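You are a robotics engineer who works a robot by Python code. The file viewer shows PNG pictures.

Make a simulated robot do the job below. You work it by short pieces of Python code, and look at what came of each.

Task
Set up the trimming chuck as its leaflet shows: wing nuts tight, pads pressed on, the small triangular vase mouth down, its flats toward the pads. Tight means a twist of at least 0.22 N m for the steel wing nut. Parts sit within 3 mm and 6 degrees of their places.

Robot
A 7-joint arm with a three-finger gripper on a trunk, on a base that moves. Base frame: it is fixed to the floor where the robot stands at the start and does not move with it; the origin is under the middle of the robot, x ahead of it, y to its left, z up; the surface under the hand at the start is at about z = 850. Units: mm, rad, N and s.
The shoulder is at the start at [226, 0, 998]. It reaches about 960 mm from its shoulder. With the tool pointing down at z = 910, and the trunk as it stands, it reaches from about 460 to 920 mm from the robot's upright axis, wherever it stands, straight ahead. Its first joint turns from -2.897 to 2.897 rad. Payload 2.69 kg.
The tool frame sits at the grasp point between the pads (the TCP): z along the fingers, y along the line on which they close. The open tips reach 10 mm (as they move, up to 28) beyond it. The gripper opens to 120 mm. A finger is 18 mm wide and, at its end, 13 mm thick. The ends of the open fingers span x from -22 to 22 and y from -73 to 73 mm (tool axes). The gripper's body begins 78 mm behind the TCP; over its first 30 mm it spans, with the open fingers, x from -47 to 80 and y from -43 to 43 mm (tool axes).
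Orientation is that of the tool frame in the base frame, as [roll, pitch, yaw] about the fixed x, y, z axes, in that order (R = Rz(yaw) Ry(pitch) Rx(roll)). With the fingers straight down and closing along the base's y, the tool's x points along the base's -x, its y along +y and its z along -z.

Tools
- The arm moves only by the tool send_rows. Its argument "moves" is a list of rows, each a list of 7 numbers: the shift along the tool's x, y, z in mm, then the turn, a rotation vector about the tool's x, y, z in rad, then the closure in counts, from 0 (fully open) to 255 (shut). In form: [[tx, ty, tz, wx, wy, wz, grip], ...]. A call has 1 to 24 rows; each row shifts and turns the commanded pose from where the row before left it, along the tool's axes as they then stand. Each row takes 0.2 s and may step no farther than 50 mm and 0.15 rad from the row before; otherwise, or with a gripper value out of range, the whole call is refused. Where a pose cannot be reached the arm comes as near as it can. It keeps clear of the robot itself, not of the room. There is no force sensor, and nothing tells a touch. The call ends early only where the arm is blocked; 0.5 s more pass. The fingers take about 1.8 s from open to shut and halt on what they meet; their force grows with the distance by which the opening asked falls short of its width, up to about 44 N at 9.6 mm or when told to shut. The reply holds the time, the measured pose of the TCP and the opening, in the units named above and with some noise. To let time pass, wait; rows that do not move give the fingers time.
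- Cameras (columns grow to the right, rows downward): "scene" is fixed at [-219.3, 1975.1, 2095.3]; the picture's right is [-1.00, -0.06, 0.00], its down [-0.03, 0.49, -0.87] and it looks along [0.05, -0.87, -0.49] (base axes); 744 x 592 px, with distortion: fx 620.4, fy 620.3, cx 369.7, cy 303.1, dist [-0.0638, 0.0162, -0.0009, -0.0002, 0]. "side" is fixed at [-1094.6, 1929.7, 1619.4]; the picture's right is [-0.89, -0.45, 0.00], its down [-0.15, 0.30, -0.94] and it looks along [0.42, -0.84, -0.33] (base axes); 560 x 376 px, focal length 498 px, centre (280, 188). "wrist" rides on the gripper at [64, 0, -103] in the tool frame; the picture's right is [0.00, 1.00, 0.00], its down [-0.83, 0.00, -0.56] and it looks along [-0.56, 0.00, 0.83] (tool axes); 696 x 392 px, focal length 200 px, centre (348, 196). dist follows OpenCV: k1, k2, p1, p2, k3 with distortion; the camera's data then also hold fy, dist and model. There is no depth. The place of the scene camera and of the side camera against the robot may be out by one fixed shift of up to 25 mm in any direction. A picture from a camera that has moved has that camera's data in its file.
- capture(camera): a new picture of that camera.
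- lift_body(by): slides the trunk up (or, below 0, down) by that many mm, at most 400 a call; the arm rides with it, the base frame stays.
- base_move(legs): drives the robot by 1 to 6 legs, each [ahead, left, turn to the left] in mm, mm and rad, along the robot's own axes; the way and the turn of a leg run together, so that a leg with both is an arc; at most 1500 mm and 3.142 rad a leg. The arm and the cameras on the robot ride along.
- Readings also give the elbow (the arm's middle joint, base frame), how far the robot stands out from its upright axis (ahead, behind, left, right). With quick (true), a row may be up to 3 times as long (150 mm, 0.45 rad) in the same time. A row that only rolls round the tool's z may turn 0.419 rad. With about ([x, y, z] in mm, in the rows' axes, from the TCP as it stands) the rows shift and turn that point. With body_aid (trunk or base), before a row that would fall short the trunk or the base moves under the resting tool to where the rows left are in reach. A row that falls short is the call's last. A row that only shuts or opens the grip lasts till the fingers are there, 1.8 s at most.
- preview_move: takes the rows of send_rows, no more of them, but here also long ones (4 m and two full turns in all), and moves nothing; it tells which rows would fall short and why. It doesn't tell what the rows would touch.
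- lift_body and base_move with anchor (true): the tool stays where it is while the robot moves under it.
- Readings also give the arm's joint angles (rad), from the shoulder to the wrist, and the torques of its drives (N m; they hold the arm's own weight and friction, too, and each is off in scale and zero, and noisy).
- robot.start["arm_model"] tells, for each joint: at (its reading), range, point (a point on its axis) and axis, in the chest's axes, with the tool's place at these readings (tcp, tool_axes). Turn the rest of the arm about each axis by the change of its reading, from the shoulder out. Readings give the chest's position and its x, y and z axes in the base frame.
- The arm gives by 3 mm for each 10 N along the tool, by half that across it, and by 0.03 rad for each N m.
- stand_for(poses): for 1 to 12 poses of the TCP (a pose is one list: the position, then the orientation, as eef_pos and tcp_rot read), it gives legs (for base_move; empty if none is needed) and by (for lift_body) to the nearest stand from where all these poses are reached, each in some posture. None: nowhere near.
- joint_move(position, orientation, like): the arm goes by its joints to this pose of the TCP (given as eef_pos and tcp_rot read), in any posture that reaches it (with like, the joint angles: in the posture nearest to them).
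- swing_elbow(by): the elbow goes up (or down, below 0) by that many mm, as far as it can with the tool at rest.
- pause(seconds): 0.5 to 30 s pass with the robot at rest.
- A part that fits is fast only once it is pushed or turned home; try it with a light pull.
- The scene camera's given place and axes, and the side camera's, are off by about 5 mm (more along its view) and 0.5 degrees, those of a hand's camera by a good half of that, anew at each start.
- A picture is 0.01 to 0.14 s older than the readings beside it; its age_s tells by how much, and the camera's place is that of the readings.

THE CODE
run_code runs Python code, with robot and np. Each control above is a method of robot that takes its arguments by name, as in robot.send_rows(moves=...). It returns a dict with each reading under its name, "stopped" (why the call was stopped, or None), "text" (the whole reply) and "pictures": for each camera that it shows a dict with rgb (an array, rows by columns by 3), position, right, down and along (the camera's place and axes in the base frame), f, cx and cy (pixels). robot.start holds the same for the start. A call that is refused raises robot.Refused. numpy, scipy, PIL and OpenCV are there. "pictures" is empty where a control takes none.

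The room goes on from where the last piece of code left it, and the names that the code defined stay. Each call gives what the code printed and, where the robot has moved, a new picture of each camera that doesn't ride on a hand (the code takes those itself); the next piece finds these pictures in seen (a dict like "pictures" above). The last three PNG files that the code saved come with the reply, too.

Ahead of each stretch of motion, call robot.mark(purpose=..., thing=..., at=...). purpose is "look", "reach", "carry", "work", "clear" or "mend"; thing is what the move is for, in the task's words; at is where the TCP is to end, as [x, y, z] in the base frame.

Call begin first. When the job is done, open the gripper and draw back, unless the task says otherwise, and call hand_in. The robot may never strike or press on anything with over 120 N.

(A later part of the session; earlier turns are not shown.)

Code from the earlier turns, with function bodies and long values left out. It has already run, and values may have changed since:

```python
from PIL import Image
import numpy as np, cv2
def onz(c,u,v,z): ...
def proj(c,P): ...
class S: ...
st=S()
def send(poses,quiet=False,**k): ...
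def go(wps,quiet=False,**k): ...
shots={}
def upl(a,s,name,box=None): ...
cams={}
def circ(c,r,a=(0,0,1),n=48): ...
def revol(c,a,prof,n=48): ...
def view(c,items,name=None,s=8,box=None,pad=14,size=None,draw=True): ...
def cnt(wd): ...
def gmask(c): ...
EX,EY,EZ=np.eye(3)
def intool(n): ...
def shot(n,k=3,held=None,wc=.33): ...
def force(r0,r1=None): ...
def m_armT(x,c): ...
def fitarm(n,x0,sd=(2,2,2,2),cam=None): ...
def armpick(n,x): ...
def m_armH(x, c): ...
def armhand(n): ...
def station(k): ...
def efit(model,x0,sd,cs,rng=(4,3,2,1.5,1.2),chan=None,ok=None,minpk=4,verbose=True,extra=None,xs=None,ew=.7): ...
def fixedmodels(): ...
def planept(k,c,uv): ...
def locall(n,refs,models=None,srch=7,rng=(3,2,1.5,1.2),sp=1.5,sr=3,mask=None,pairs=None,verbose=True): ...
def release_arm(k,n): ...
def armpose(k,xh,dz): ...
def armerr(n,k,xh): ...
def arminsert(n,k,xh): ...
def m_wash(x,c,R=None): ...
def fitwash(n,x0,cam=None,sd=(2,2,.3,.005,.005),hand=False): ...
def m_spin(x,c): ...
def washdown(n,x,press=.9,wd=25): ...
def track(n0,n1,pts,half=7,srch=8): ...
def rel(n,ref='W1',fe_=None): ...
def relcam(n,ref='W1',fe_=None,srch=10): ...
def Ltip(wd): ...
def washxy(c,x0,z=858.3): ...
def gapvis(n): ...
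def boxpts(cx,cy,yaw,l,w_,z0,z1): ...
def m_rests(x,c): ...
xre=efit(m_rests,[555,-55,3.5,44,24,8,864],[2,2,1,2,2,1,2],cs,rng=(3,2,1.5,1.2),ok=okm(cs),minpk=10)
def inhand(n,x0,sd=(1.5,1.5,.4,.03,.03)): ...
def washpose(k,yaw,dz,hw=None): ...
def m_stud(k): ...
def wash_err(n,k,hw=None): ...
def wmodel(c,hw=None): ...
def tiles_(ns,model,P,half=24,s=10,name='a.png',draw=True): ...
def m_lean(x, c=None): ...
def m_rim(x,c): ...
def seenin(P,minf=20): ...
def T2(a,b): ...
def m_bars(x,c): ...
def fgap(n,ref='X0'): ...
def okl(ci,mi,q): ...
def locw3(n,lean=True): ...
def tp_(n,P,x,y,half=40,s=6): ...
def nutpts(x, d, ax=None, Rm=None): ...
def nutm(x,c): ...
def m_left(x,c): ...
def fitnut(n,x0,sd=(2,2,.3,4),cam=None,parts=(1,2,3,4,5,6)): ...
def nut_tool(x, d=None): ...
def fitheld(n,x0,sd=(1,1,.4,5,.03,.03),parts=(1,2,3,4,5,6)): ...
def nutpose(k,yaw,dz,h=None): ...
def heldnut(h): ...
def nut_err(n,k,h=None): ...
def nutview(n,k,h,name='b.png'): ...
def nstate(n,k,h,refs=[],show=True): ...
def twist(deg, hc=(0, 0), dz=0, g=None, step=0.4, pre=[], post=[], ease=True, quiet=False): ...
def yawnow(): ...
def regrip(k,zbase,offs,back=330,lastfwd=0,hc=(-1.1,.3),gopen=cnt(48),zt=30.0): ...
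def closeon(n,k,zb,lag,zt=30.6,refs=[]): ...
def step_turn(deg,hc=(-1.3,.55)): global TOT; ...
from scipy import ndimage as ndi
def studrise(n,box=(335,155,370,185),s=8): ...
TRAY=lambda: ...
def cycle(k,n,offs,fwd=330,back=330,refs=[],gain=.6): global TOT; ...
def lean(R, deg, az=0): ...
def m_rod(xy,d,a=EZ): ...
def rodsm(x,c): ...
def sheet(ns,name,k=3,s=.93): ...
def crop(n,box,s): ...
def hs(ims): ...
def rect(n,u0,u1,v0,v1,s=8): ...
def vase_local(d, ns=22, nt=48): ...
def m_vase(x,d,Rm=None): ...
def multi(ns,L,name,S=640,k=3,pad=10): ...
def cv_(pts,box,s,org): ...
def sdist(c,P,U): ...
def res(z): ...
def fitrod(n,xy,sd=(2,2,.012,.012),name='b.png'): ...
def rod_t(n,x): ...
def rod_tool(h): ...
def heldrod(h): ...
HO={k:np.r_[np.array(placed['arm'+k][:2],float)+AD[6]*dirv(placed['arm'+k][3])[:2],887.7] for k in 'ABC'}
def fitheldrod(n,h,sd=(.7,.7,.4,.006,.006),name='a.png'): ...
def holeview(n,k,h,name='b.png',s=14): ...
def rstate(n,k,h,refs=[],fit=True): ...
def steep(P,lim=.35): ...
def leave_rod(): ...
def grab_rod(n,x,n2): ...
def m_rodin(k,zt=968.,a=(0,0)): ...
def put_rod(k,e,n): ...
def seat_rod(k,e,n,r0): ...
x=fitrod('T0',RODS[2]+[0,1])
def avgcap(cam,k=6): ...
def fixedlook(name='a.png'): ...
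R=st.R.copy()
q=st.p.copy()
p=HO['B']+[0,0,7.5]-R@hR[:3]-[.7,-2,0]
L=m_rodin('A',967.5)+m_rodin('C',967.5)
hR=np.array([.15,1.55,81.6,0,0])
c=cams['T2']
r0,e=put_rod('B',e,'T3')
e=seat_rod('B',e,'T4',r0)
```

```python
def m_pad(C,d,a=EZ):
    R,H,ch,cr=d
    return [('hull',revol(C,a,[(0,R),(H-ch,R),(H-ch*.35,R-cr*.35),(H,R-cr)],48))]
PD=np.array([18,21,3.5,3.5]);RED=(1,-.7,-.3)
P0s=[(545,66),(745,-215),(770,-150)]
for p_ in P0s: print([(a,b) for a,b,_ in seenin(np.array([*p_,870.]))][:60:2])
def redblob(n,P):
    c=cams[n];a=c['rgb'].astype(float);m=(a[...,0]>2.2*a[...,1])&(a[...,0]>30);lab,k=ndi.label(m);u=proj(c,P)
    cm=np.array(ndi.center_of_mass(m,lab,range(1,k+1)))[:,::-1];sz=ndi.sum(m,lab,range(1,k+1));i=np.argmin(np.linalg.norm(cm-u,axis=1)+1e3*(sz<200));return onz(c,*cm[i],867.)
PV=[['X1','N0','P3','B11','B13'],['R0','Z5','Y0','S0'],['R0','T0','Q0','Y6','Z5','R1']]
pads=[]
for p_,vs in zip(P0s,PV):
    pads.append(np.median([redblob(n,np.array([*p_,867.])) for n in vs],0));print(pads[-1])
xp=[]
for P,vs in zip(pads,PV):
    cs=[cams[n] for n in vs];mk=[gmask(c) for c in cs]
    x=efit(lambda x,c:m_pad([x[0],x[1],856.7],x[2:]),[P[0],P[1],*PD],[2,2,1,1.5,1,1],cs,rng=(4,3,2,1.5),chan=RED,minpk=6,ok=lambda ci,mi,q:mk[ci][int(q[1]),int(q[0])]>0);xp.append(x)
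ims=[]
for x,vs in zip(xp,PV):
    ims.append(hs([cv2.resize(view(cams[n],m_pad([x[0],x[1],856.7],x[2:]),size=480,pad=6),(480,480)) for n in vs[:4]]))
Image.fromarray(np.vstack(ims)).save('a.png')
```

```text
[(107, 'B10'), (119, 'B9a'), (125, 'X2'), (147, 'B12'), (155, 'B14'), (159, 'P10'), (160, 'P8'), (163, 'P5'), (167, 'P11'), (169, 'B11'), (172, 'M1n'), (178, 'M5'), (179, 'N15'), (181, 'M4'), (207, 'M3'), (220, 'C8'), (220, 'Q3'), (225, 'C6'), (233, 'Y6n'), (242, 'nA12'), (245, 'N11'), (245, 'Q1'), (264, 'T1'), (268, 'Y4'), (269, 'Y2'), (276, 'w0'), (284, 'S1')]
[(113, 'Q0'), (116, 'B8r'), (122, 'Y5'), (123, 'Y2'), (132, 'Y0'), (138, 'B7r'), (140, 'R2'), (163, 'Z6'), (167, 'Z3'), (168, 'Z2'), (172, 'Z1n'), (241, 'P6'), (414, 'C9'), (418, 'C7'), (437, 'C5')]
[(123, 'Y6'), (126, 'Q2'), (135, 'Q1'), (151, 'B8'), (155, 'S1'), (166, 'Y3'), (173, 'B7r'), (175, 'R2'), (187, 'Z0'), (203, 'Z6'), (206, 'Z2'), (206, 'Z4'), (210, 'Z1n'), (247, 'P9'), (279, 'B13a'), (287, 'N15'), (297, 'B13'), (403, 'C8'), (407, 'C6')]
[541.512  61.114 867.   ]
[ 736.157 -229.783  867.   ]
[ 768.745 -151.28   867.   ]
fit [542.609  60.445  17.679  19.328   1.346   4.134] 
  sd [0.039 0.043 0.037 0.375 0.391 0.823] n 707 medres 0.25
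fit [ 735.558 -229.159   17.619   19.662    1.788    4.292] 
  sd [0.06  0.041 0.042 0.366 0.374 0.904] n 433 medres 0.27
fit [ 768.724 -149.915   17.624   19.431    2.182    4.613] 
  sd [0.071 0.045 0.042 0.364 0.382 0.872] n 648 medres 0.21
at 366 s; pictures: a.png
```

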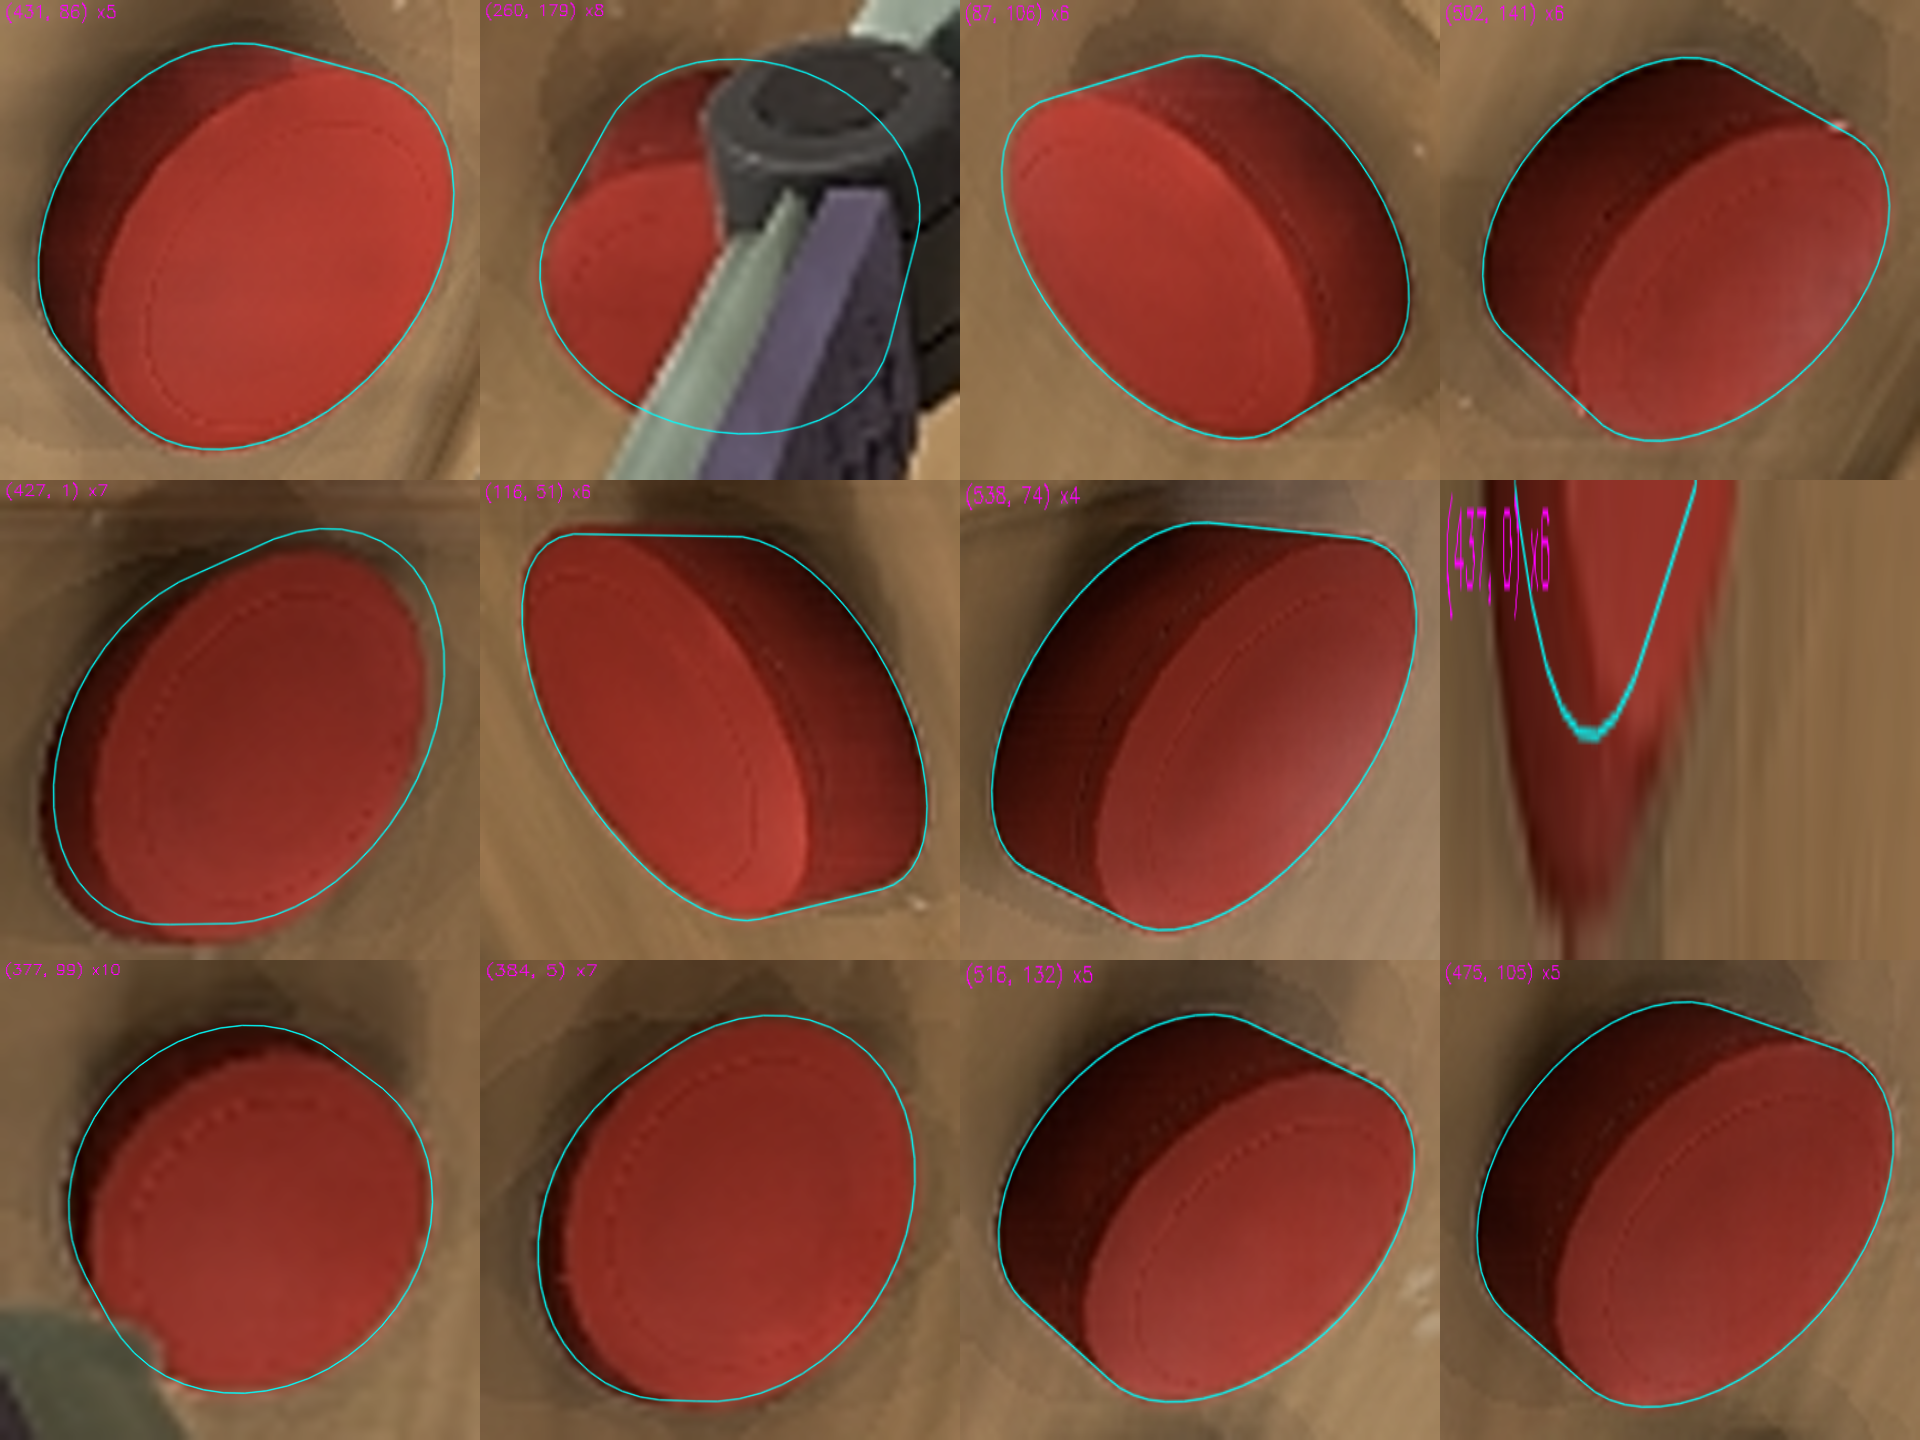

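```python
PD=np.array([17.65,19.5,1.7,4.3]);PADS=[x[:2].copy() for x in xp]
c=cams['N0'];print('corner',onz(c,238,137,859),onz(c,330,180,859),onz(c,222,200,859));c=cams['R0'];print('right rim',onz(c,400,5,859),onz(c,500,5,859));print([round(Ltip(w),1) for w in (30,35,40,46,50,56,70,80,100,120)])
PRESS=5.5
q=leave_rod();R=st.R.copy()
F=force(r0)
assert np.linalg.norm(F)<6
HP=np.array([0,.3,30.0])
pp=np.r_[PADS[0],856.7]-R@HP
robot.mark(purpose='reach',thing='pad',at=[float(v) for v in pp])
go([(q+R[:,0]*50+[0,0,25],None,None),(pp+[10,25,70],None,cnt(48)),(pp+[0,0,28],None,None)],step=45,blend=25)
def fitpad(n,xy,sd=(2,2,.4),name='b.png'):
    c=cams[n];m=gmask({**c,'held':None,'w':c['w']+1.5})
    x=efit(lambda x,c:m_pad(x,PD),[*xy[:2],856.7],sd,[c],rng=(4,3,2,1.5,1.2),chan=RED,minpk=6,ok=lambda ci,mi,q:m[int(q[1]),int(q[0])]>0)
    L=m_pad(x,PD);Image.fromarray(np.hstack([view(c,L,s=9,pad=22),view(c,L,s=9,pad=22,draw=False)])).save(name)
    t=c['tR'].T@(x-c['tp']);print('pad in tool',t.round(2));return x,t
c=shot('U0');locall('U0',['X1'],models=m_rests(xre,None))
x,t=fitpad('U0',PADS[0])
upl(shots['U0']['rgb'],2.5,'a.png')
```

```text
corner [483.558  95.615 859.   ] [559.985 100.579 859.   ] [487.123  29.053 859.   ]
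right rim [ 790.    -246.182  859.   ] [ 704.088 -253.314  859.   ]
[np.float64(28.0), np.float64(28.0), np.float64(27.9), np.float64(27.7), np.float64(27.4), np.float64(26.9), np.float64(25.2), np.float64(23.3), np.float64(18.1), np.float64(10.0)]
t 366.4 pos [638.0, 251.6, 952.4] err [ 0.193  1.029 -2.206] rot err [ 2. -1. -1.] w 24.1 stop None
   q [-1.468, 1.855, 1.316, 1.742, 1.244, 1.761, 1.154] tq [0.78, 14.89, -9.14, -3.96, -0.06, 0.31, -0.15] elbow [292.6, 336.1, 1107.0]
  force on hand [ 0.3  0.4 -0. ] dtq [ 0.17  0.95 -0.04  0.85  0.03  0.03 -0.07]
t 368.5 pos [543.4, 59.6, 912.3] err [ 0.492 -0.868 -2.4  ] rot err [-0.  1. -2.] w 48.3 stop None
   q [-1.445, 1.913, 1.236, 2.311, 1.096, 1.573, 0.569] tq [-0.01, 9.56, -7.3, -5.78, -0.02, 0.21, -0.1] elbow [302.4, 328.7, 1130.7]
matches 2 pts-only d [0. 0. 0. 0. 0. 0.] joint d [ 0.97  0.48 -0.71  0.23 -0.21 -0.1 ] med 3.89
U0 tp [544.04  60.82 911.98] vs cmd [ 1.13  0.35 -2.72] [-0.5 -0.5 -1.1] vs tcp [ 0.6  1.2 -0.3] vs cam [ 1.1 -0.1  0.9]
fit [542.753  62.821 856.998] 
  sd [0.077 0.146 0.289] n 150 medres 0.14
pad in tool [-2.13  1.16 54.99]
at 369 s; pictures: scene, side, b.png, a.png
```

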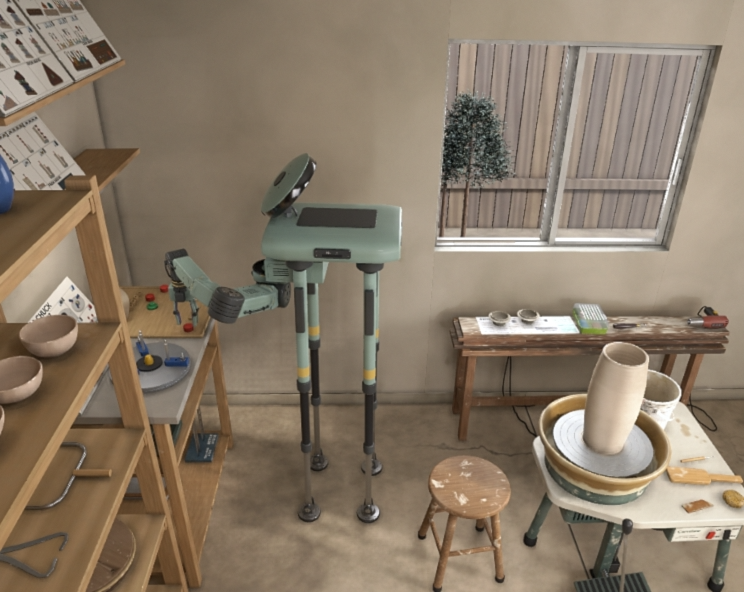

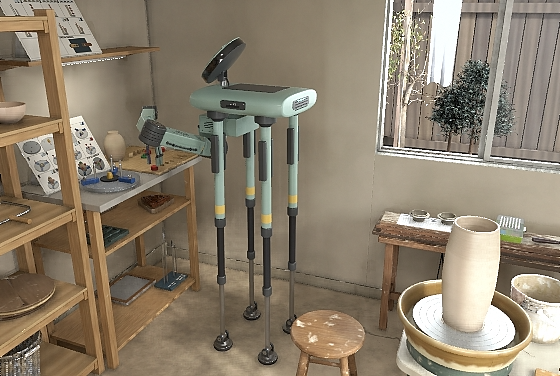

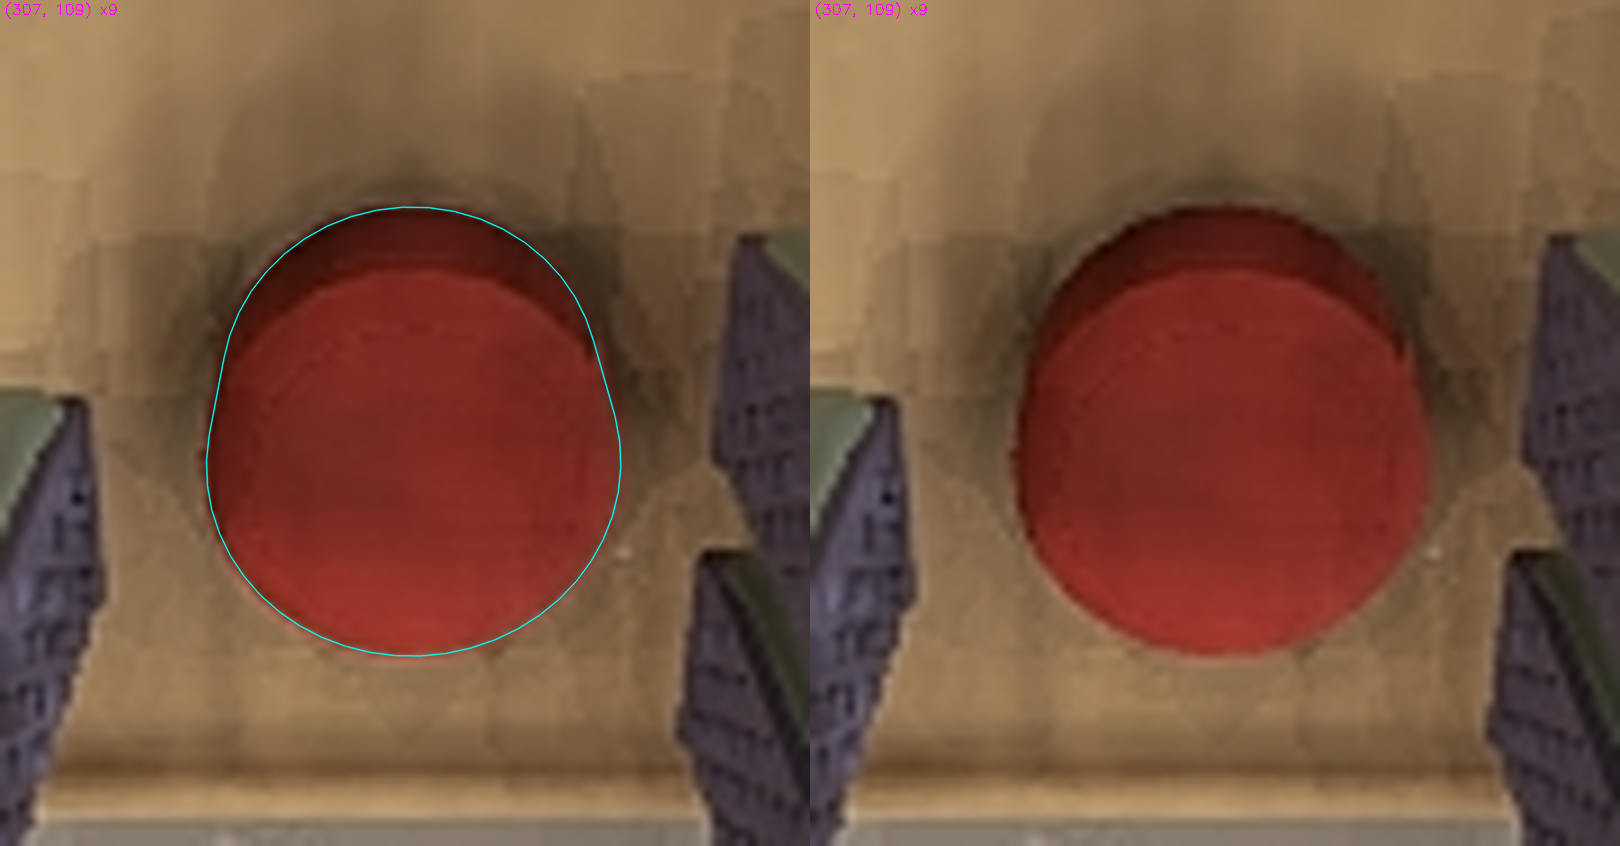

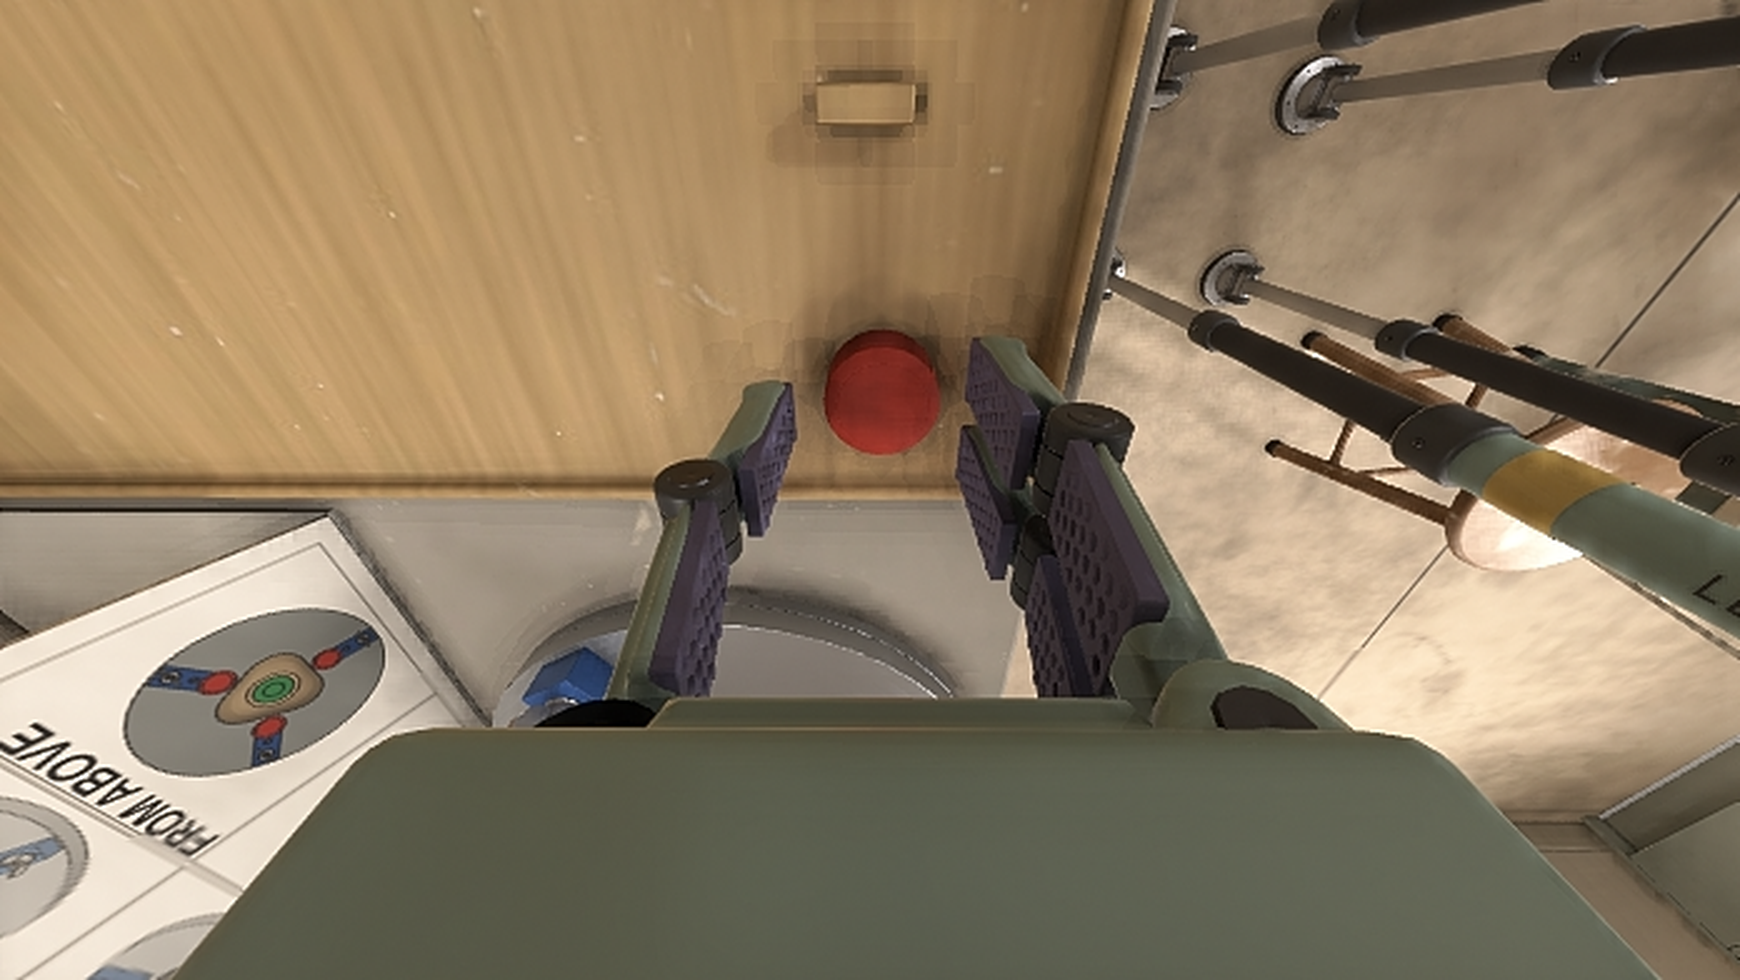

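```python
def pad_tool(h):
    a=np.array([h[3],h[4],-1.]);a/=np.linalg.norm(a);R_,H,ch,cr=PD
    return m_pad(h[:3],PD,a)+[('loop',circ(np.array(h[:3])+a*(H-ch),R_,a,48))]
def heldpad(h): return pad_tool(h)[0][1]
def fitheldpad(n,h,sd=(1,1,.6,.01,.01),name='a.png'):
    c=intool(n);m=gmask({**c,'held':None,'w':c['w']+2.0})
    x=efit(lambda x,c:pad_tool(x),h,sd,[c],rng=(3,2,1.5,1.2),chan=RED,minpk=6,ok=lambda ci,mi,q:m[int(q[1]),int(q[0])]>0 and (mi==0 or q[1]<160))
    L=pad_tool(x);Image.fromarray(np.hstack([view(c,L,s=9,pad=22),view(c,L,s=9,pad=22,draw=False)])).save(name);return x
def grab_pad(t,x,n,refs,models):
    d=(t-[0,.3,31.0])*[.8,.8,1]
    go([(st.p+st.R@(d*[1,1,.4]),None,None),(st.p+st.R@d,None,cnt(44))],step=14,blend=4)
    c=shot(n+'o');locall(n+'o',refs,models=models)
    x,t=fitpad(n+'o',x,sd=(2,2,1.))
    d=(t-[0,.3,t[2]])*.8;q=st.p+st.R@d
    send([(q,st.R,cnt(38)),(q,st.R,cnt(24))])
    c=shot(n,held=heldpad([0,.3,t[2],0,0]));locall(n,[n+'o'],models=[])
    z=t[2]+c['tp'][2]-cams[n+'o']['tp'][2];print('z in tool',round(z,2))
    return fitheldpad(n,[0,.3,z,0,0])
hP=grab_pad(t,x,'U1',['U0'],m_rests(xre,None))
```

```text
t 369.5 pos [540.9, 62.9, 887.4] err [-1.191  0.788 -3.315] rot err [-0.  1. -2.] w 44.1 stop None
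   q [-1.45, 1.887, 1.292, 2.344, 1.152, 1.541, 0.562] tq [-0.32, 9.73, -7.66, -5.17, -0.04, 0.22, -0.09] elbow [300.4, 331.1, 1119.8]
matches 42 pts-only d [ 1.16  0.75 -0.34 -0.83  0.3  -0.73] joint d [ 1.21  0.5  -0.16 -0.15  1.34  0.22] med 0.12
U1o tp [542.54  63.42 888.42] vs cmd [ 0.45  1.31 -2.29] [-1.2  1.  -0.8] vs tcp [1.6 0.5 1. ] vs cam [ 1.5 -0.3  0.8]
fit [542.771  62.842 856.839] 
  sd [0.072 0.155 0.294] n 153 medres 0.15
pad in tool [ 0.56 -0.22 31.59]
t 370.7 pos [541.4, 62.9, 887.6] err [-1.141  1.201 -3.115] rot err [-0.  1. -2.] w 35.7 stop None
   q [-1.45, 1.887, 1.292, 2.342, 1.152, 1.541, 0.564] tq [0.29, 9.57, -7.34, -5.72, -0.12, 0.21, -0.12] elbow [300.5, 332.7, 1118.2]
matches 47 pts-only d [ 1.01  0.67 -0.31 -0.08  1.16  0.61] joint d [ 1.01  0.67 -0.31 -0.08  1.16  0.61] med 0.07
U1 tp [542.79  63.45 888.37] vs cmd [ 0.25  1.75 -2.34] [-1.2  0.7 -0.3] vs tcp [1.4 0.5 0.8] vs cam [ 1.4 -0.3  0.6]
z in tool 31.53
fit [ 0.692  0.158 31.194  0.022 -0.001] 
  sd [0.164 0.124 0.293 0.006 0.008] n 165 medres 0.18
at 371 s; pictures: scene, side, b.png, a.png
```

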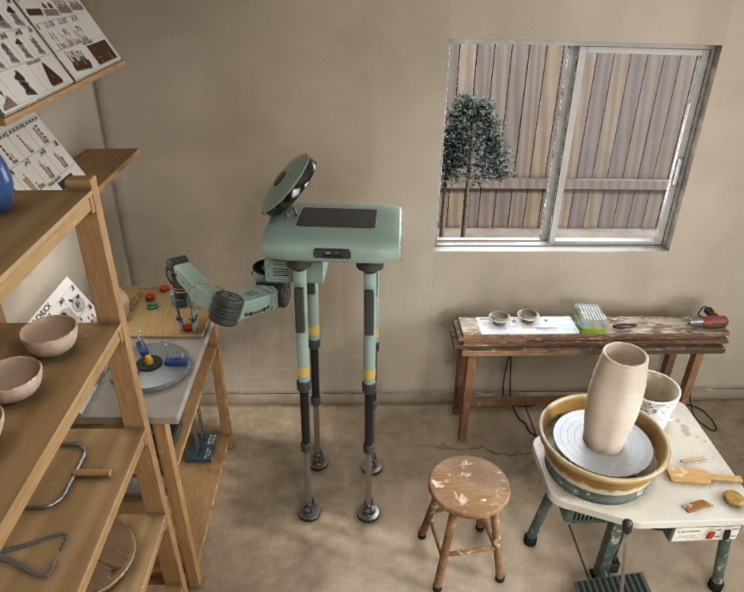

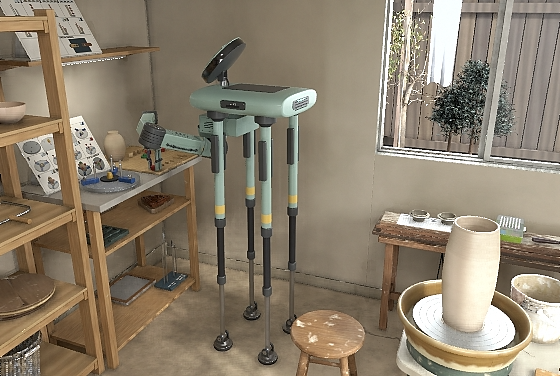

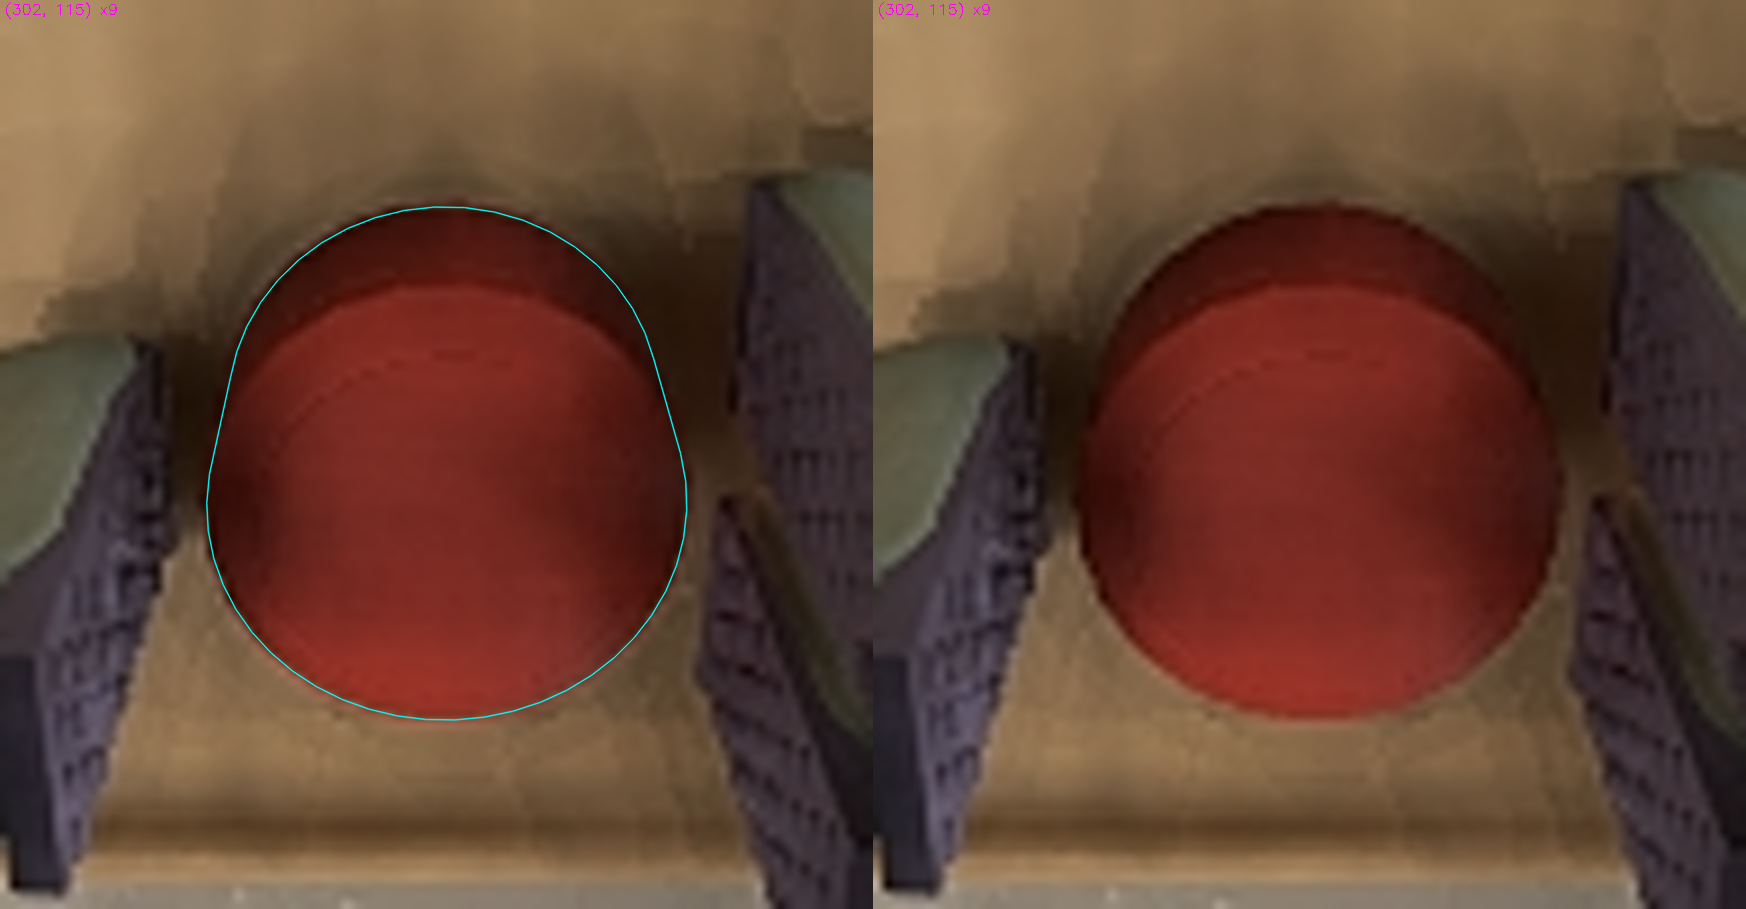

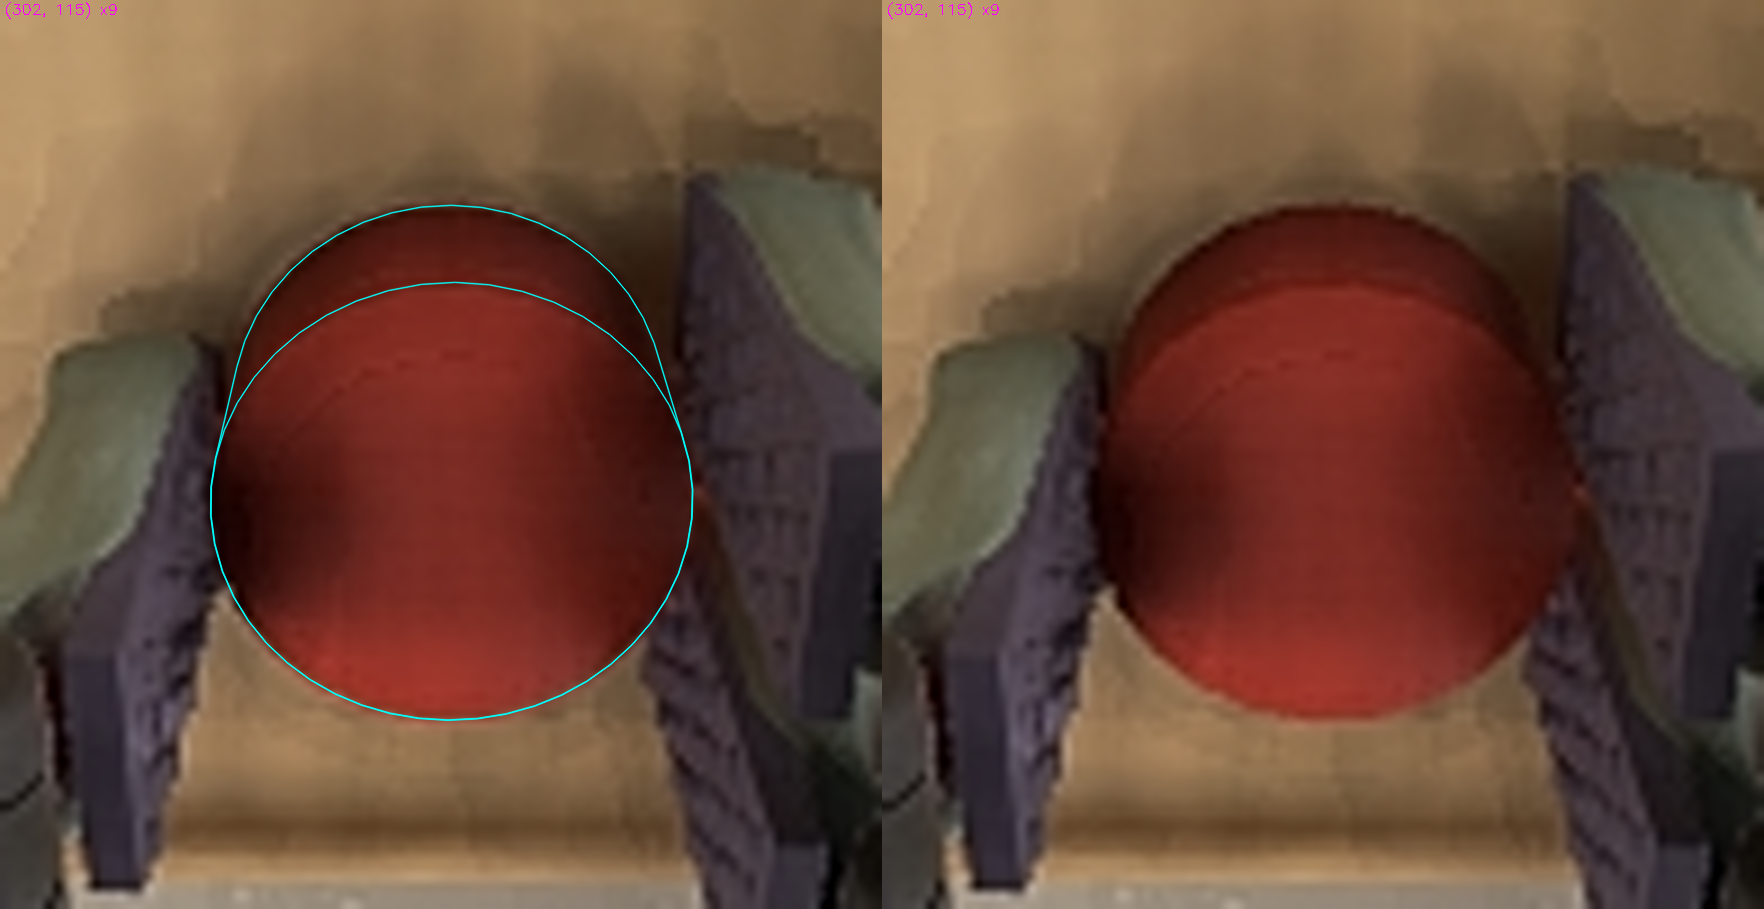

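```python
def fit_rodin(k,ns,zt=967.5,sdz=.5):
    cs=[cams[n] for n in ns];mk=[gmask(c) for c in cs]
    def f(x,c): return [(kk,P+[x[0],x[1],0]) for kk,P in m_rodin(k,x[4],x[2:4])]
    x=efit(f,[0,0,0,0,zt],[.5,.5,.008,.008,sdz],cs,rng=(2,1.5,1.2),minpk=6,ok=lambda ci,mi,q:mk[ci][int(q[1]),int(q[0])]>0)
    top=HO[k]+[x[0]+x[2]*80,x[1]+x[3]*80,x[4]-887.7];print(k,'top',top.round(2),'rel hole',(top-HO[k]).round(2));return top
RTOP={'A':fit_rodin('A',['T2','T3a','T4']),'C':fit_rodin('C',['S2','S3a','S4'])}
hP=np.array([.6,.2,31.5,0,0]);R=st.R.copy();q=st.p.copy()
p=RTOP['A']+[0,0,7.5]-R@hP[:3]-[.7,-1.5,0]
robot.mark(purpose='carry',thing='pad',at=[float(v) for v in p-[0,0,20]])
go([(q+[0,0,45],None,None),((538,200,1018),None,None),(p+[0,-8,12],None,None),(p,None,None)],step=45,blend=25)
def pstate(n,k,h,fit=True,refs=[]):
    c=shot(n,held=heldpad(h));locall(n,refs,verbose=False);s=shots[n]
    h2=fitheldpad(n,h,sd=(.5,.5,.3,.004,.004)) if fit else h
    e=c['tp']+c['tR']@h2[:3]-RTOP[k]
    print('pad base rel rod top',e.round(2),'tool',(c['tR'].T@e).round(2),'lean',(-c['tR'][:2,2]*1e3).round(1),'true-cmd',(c['tp']-s['cp']).round(2))
    L=m_rodin(k,967.5,(RTOP[k]-HO[k])[:2]/80)+[(kk,P@c['tR'].T+c['tp']) for kk,P in pad_tool(h2)[:1]]
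    b=(310,100,395,205);Image.fromarray(np.hstack([view(c,L,s=10,box=b),view(c,L,s=10,box=b,draw=False)])).save('b.png');return h2,e
hP2,e=pstate('U2','A',hP)
upl(shots['U2']['rgb'],2.5,'a.png')
```

```text
numpy/_core/fromnumeric.py:3860: RuntimeWarning: Mean of empty slice.
  return _methods._mean(a, axis=axis, dtype=dtype,
numpy/_core/_methods.py:144: RuntimeWarning: invalid value encountered in scalar divide
  ret = ret.dtype.type(ret / rcount)
fit [  0.    0.    0.    0.  967.5] 
  sd [0.5   0.5   0.008 0.008 0.5  ] n 0 medres nan
A top [533.88 298.46 967.5 ] rel hole [ 0.   0.  79.8]
fit [ -0.559  -0.527  -0.006  -0.003 967.355] 
  sd [0.132 0.176 0.004 0.005 0.321] n 485 medres 0.15
C top [627.47 363.23 967.35] rel hole [-1.03 -0.74 79.65]
t 372.8 pos [531.8, 300.6, 1002.4] err [-1.534  0.03  -4.1  ] rot err [-0.  1. -2.] w 35.7 stop None
   q [-1.759, 1.866, 1.148, 1.841, 1.154, 1.874, 1.283] tq [0.41, 13.62, -8.65, -4.46, 0.01, 0.16, -0.16] elbow [193.9, 338.1, 1118.0]
fit [ 0.964  0.133 31.26   0.003  0.002] 
  sd [0.118 0.098 0.226 0.004 0.004] n 151 medres 0.22
pad base rel rod top [-0.54 -0.26  3.18] tool [ 0.23  0.56 -3.18] lean [-0.8  5.2] true-cmd [ 0.04 -1.24 -4.56]
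at 373 s; pictures: scene, side, b.png, a.png
```

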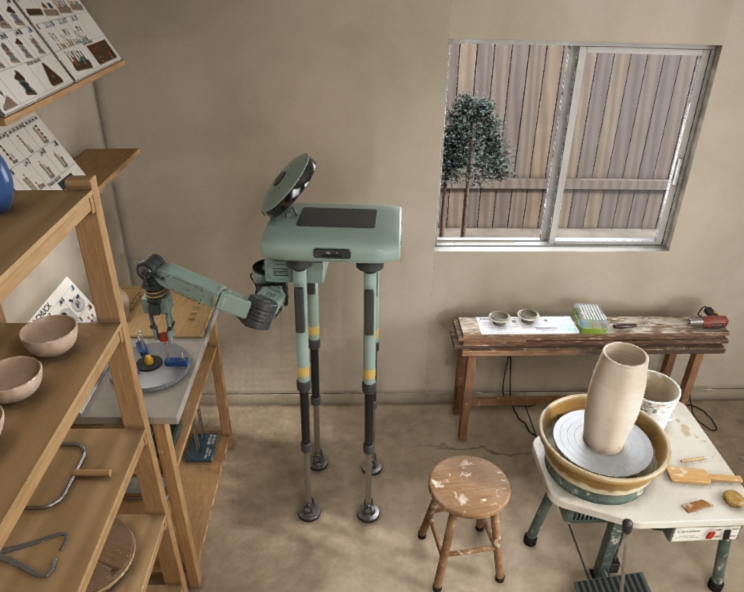

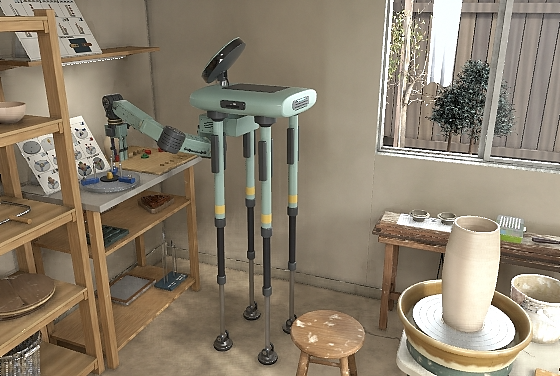

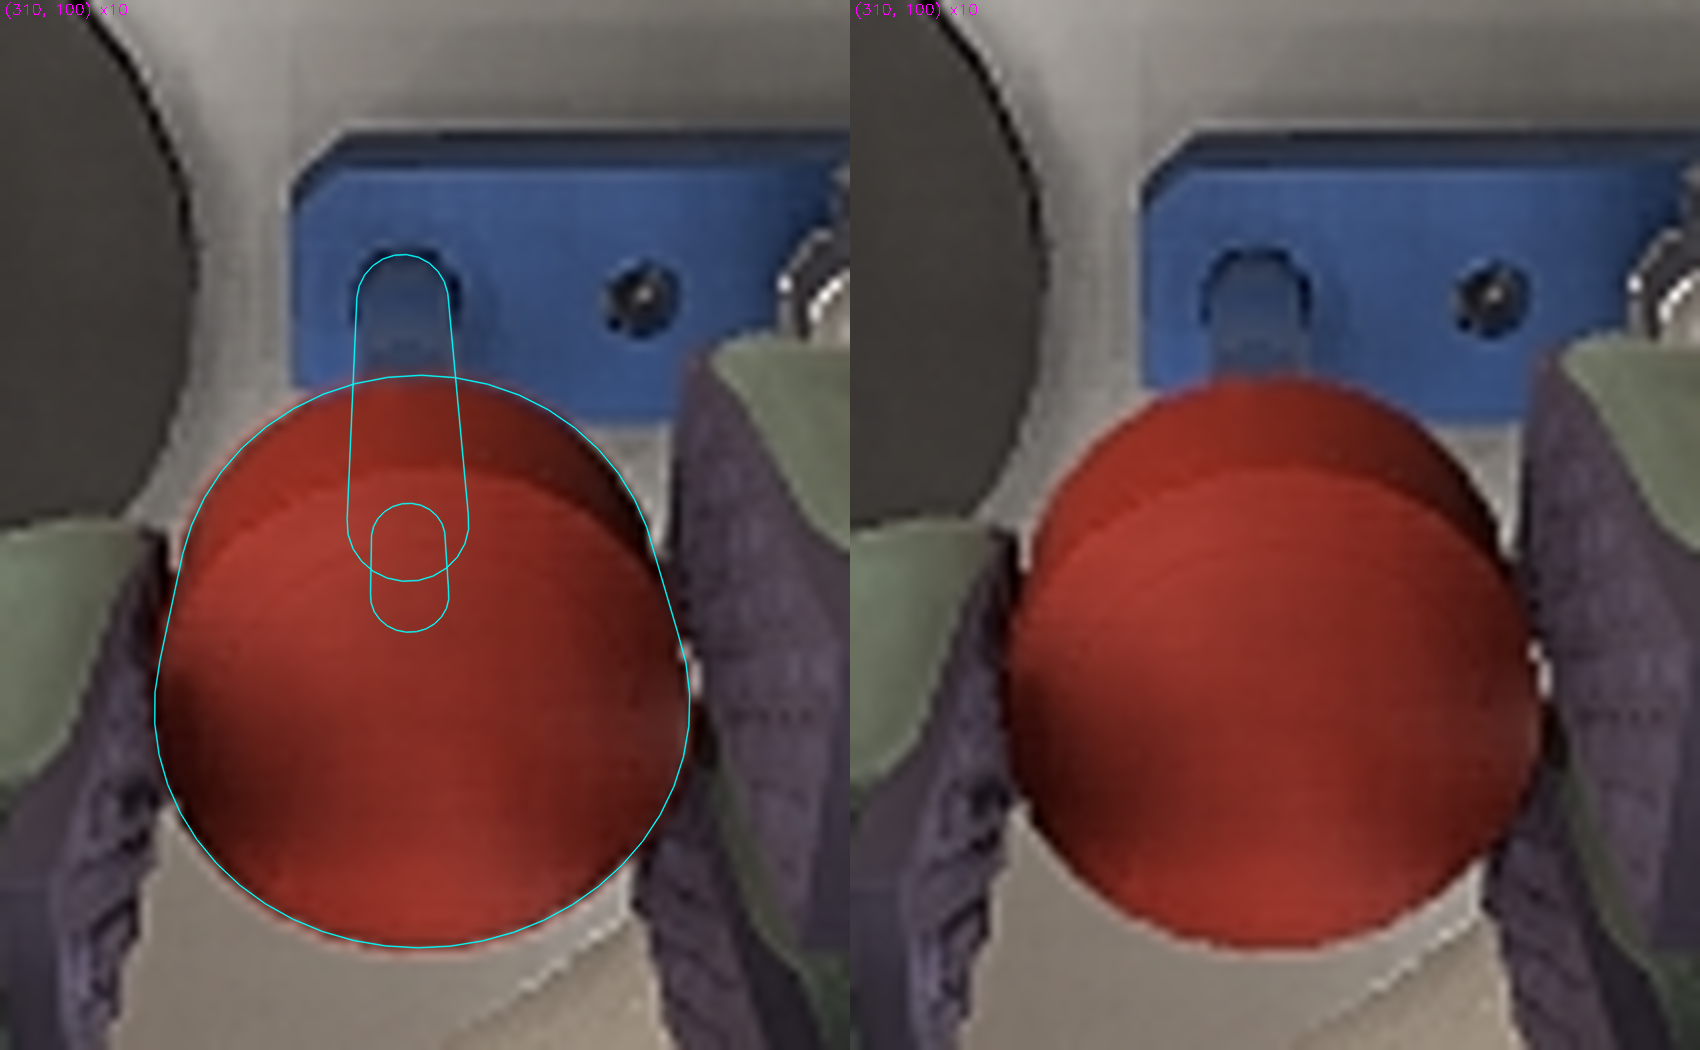

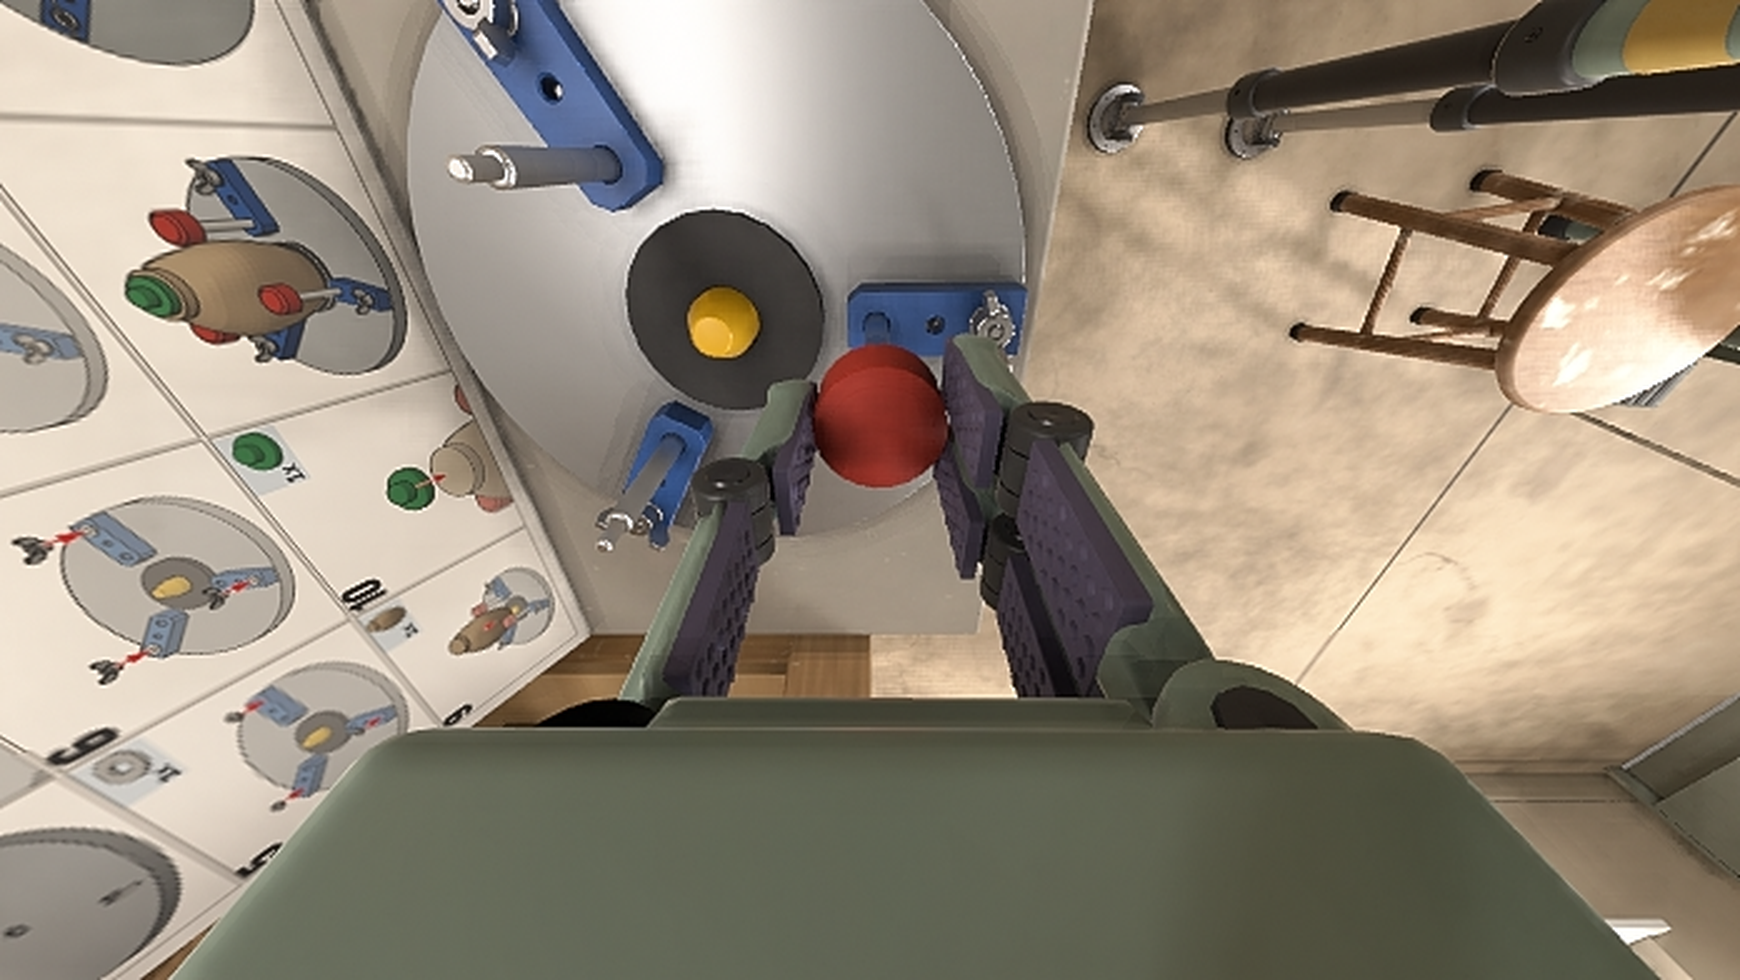

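```python
r0=st.last;p0=st.p.copy();hP=np.array([.75,.15,31.4,0,0])
send([(p0+[0,.1,-dz],st.R,st.g) for dz in (2.5,5,8)])
force(r0)
hP2,e=pstate('U3','A',hP)
```

```text
t 373.7 pos [534.5, 301.4, 994.4] err [ 1.166  0.73  -4.1  ] rot err [-0.  1. -2.] w 35.7 stop None
   q [-1.758, 1.855, 1.162, 1.848, 1.166, 1.866, 1.283] tq [0.8, 13.27, -8.38, -4.71, -0.02, 0.15, -0.17] elbow [194.7, 343.1, 1113.8]
  force on hand [-0.2 -0.   0.5] dtq [ 0.39 -0.35  0.27 -0.25 -0.03 -0.01 -0.01]
fit [ 0.981  0.121 31.189  0.004  0.002] 
  sd [0.116 0.096 0.225 0.004 0.004] n 153 medres 0.21
pad base rel rod top [ 0.98  1.19 -3.7 ] tool [-1.13 -1.07  3.7 ] lean [0.2 3.9] true-cmd [ 1.57  0.09 -3.52]
at 374 s; pictures: scene, side, a.png, b.png
```

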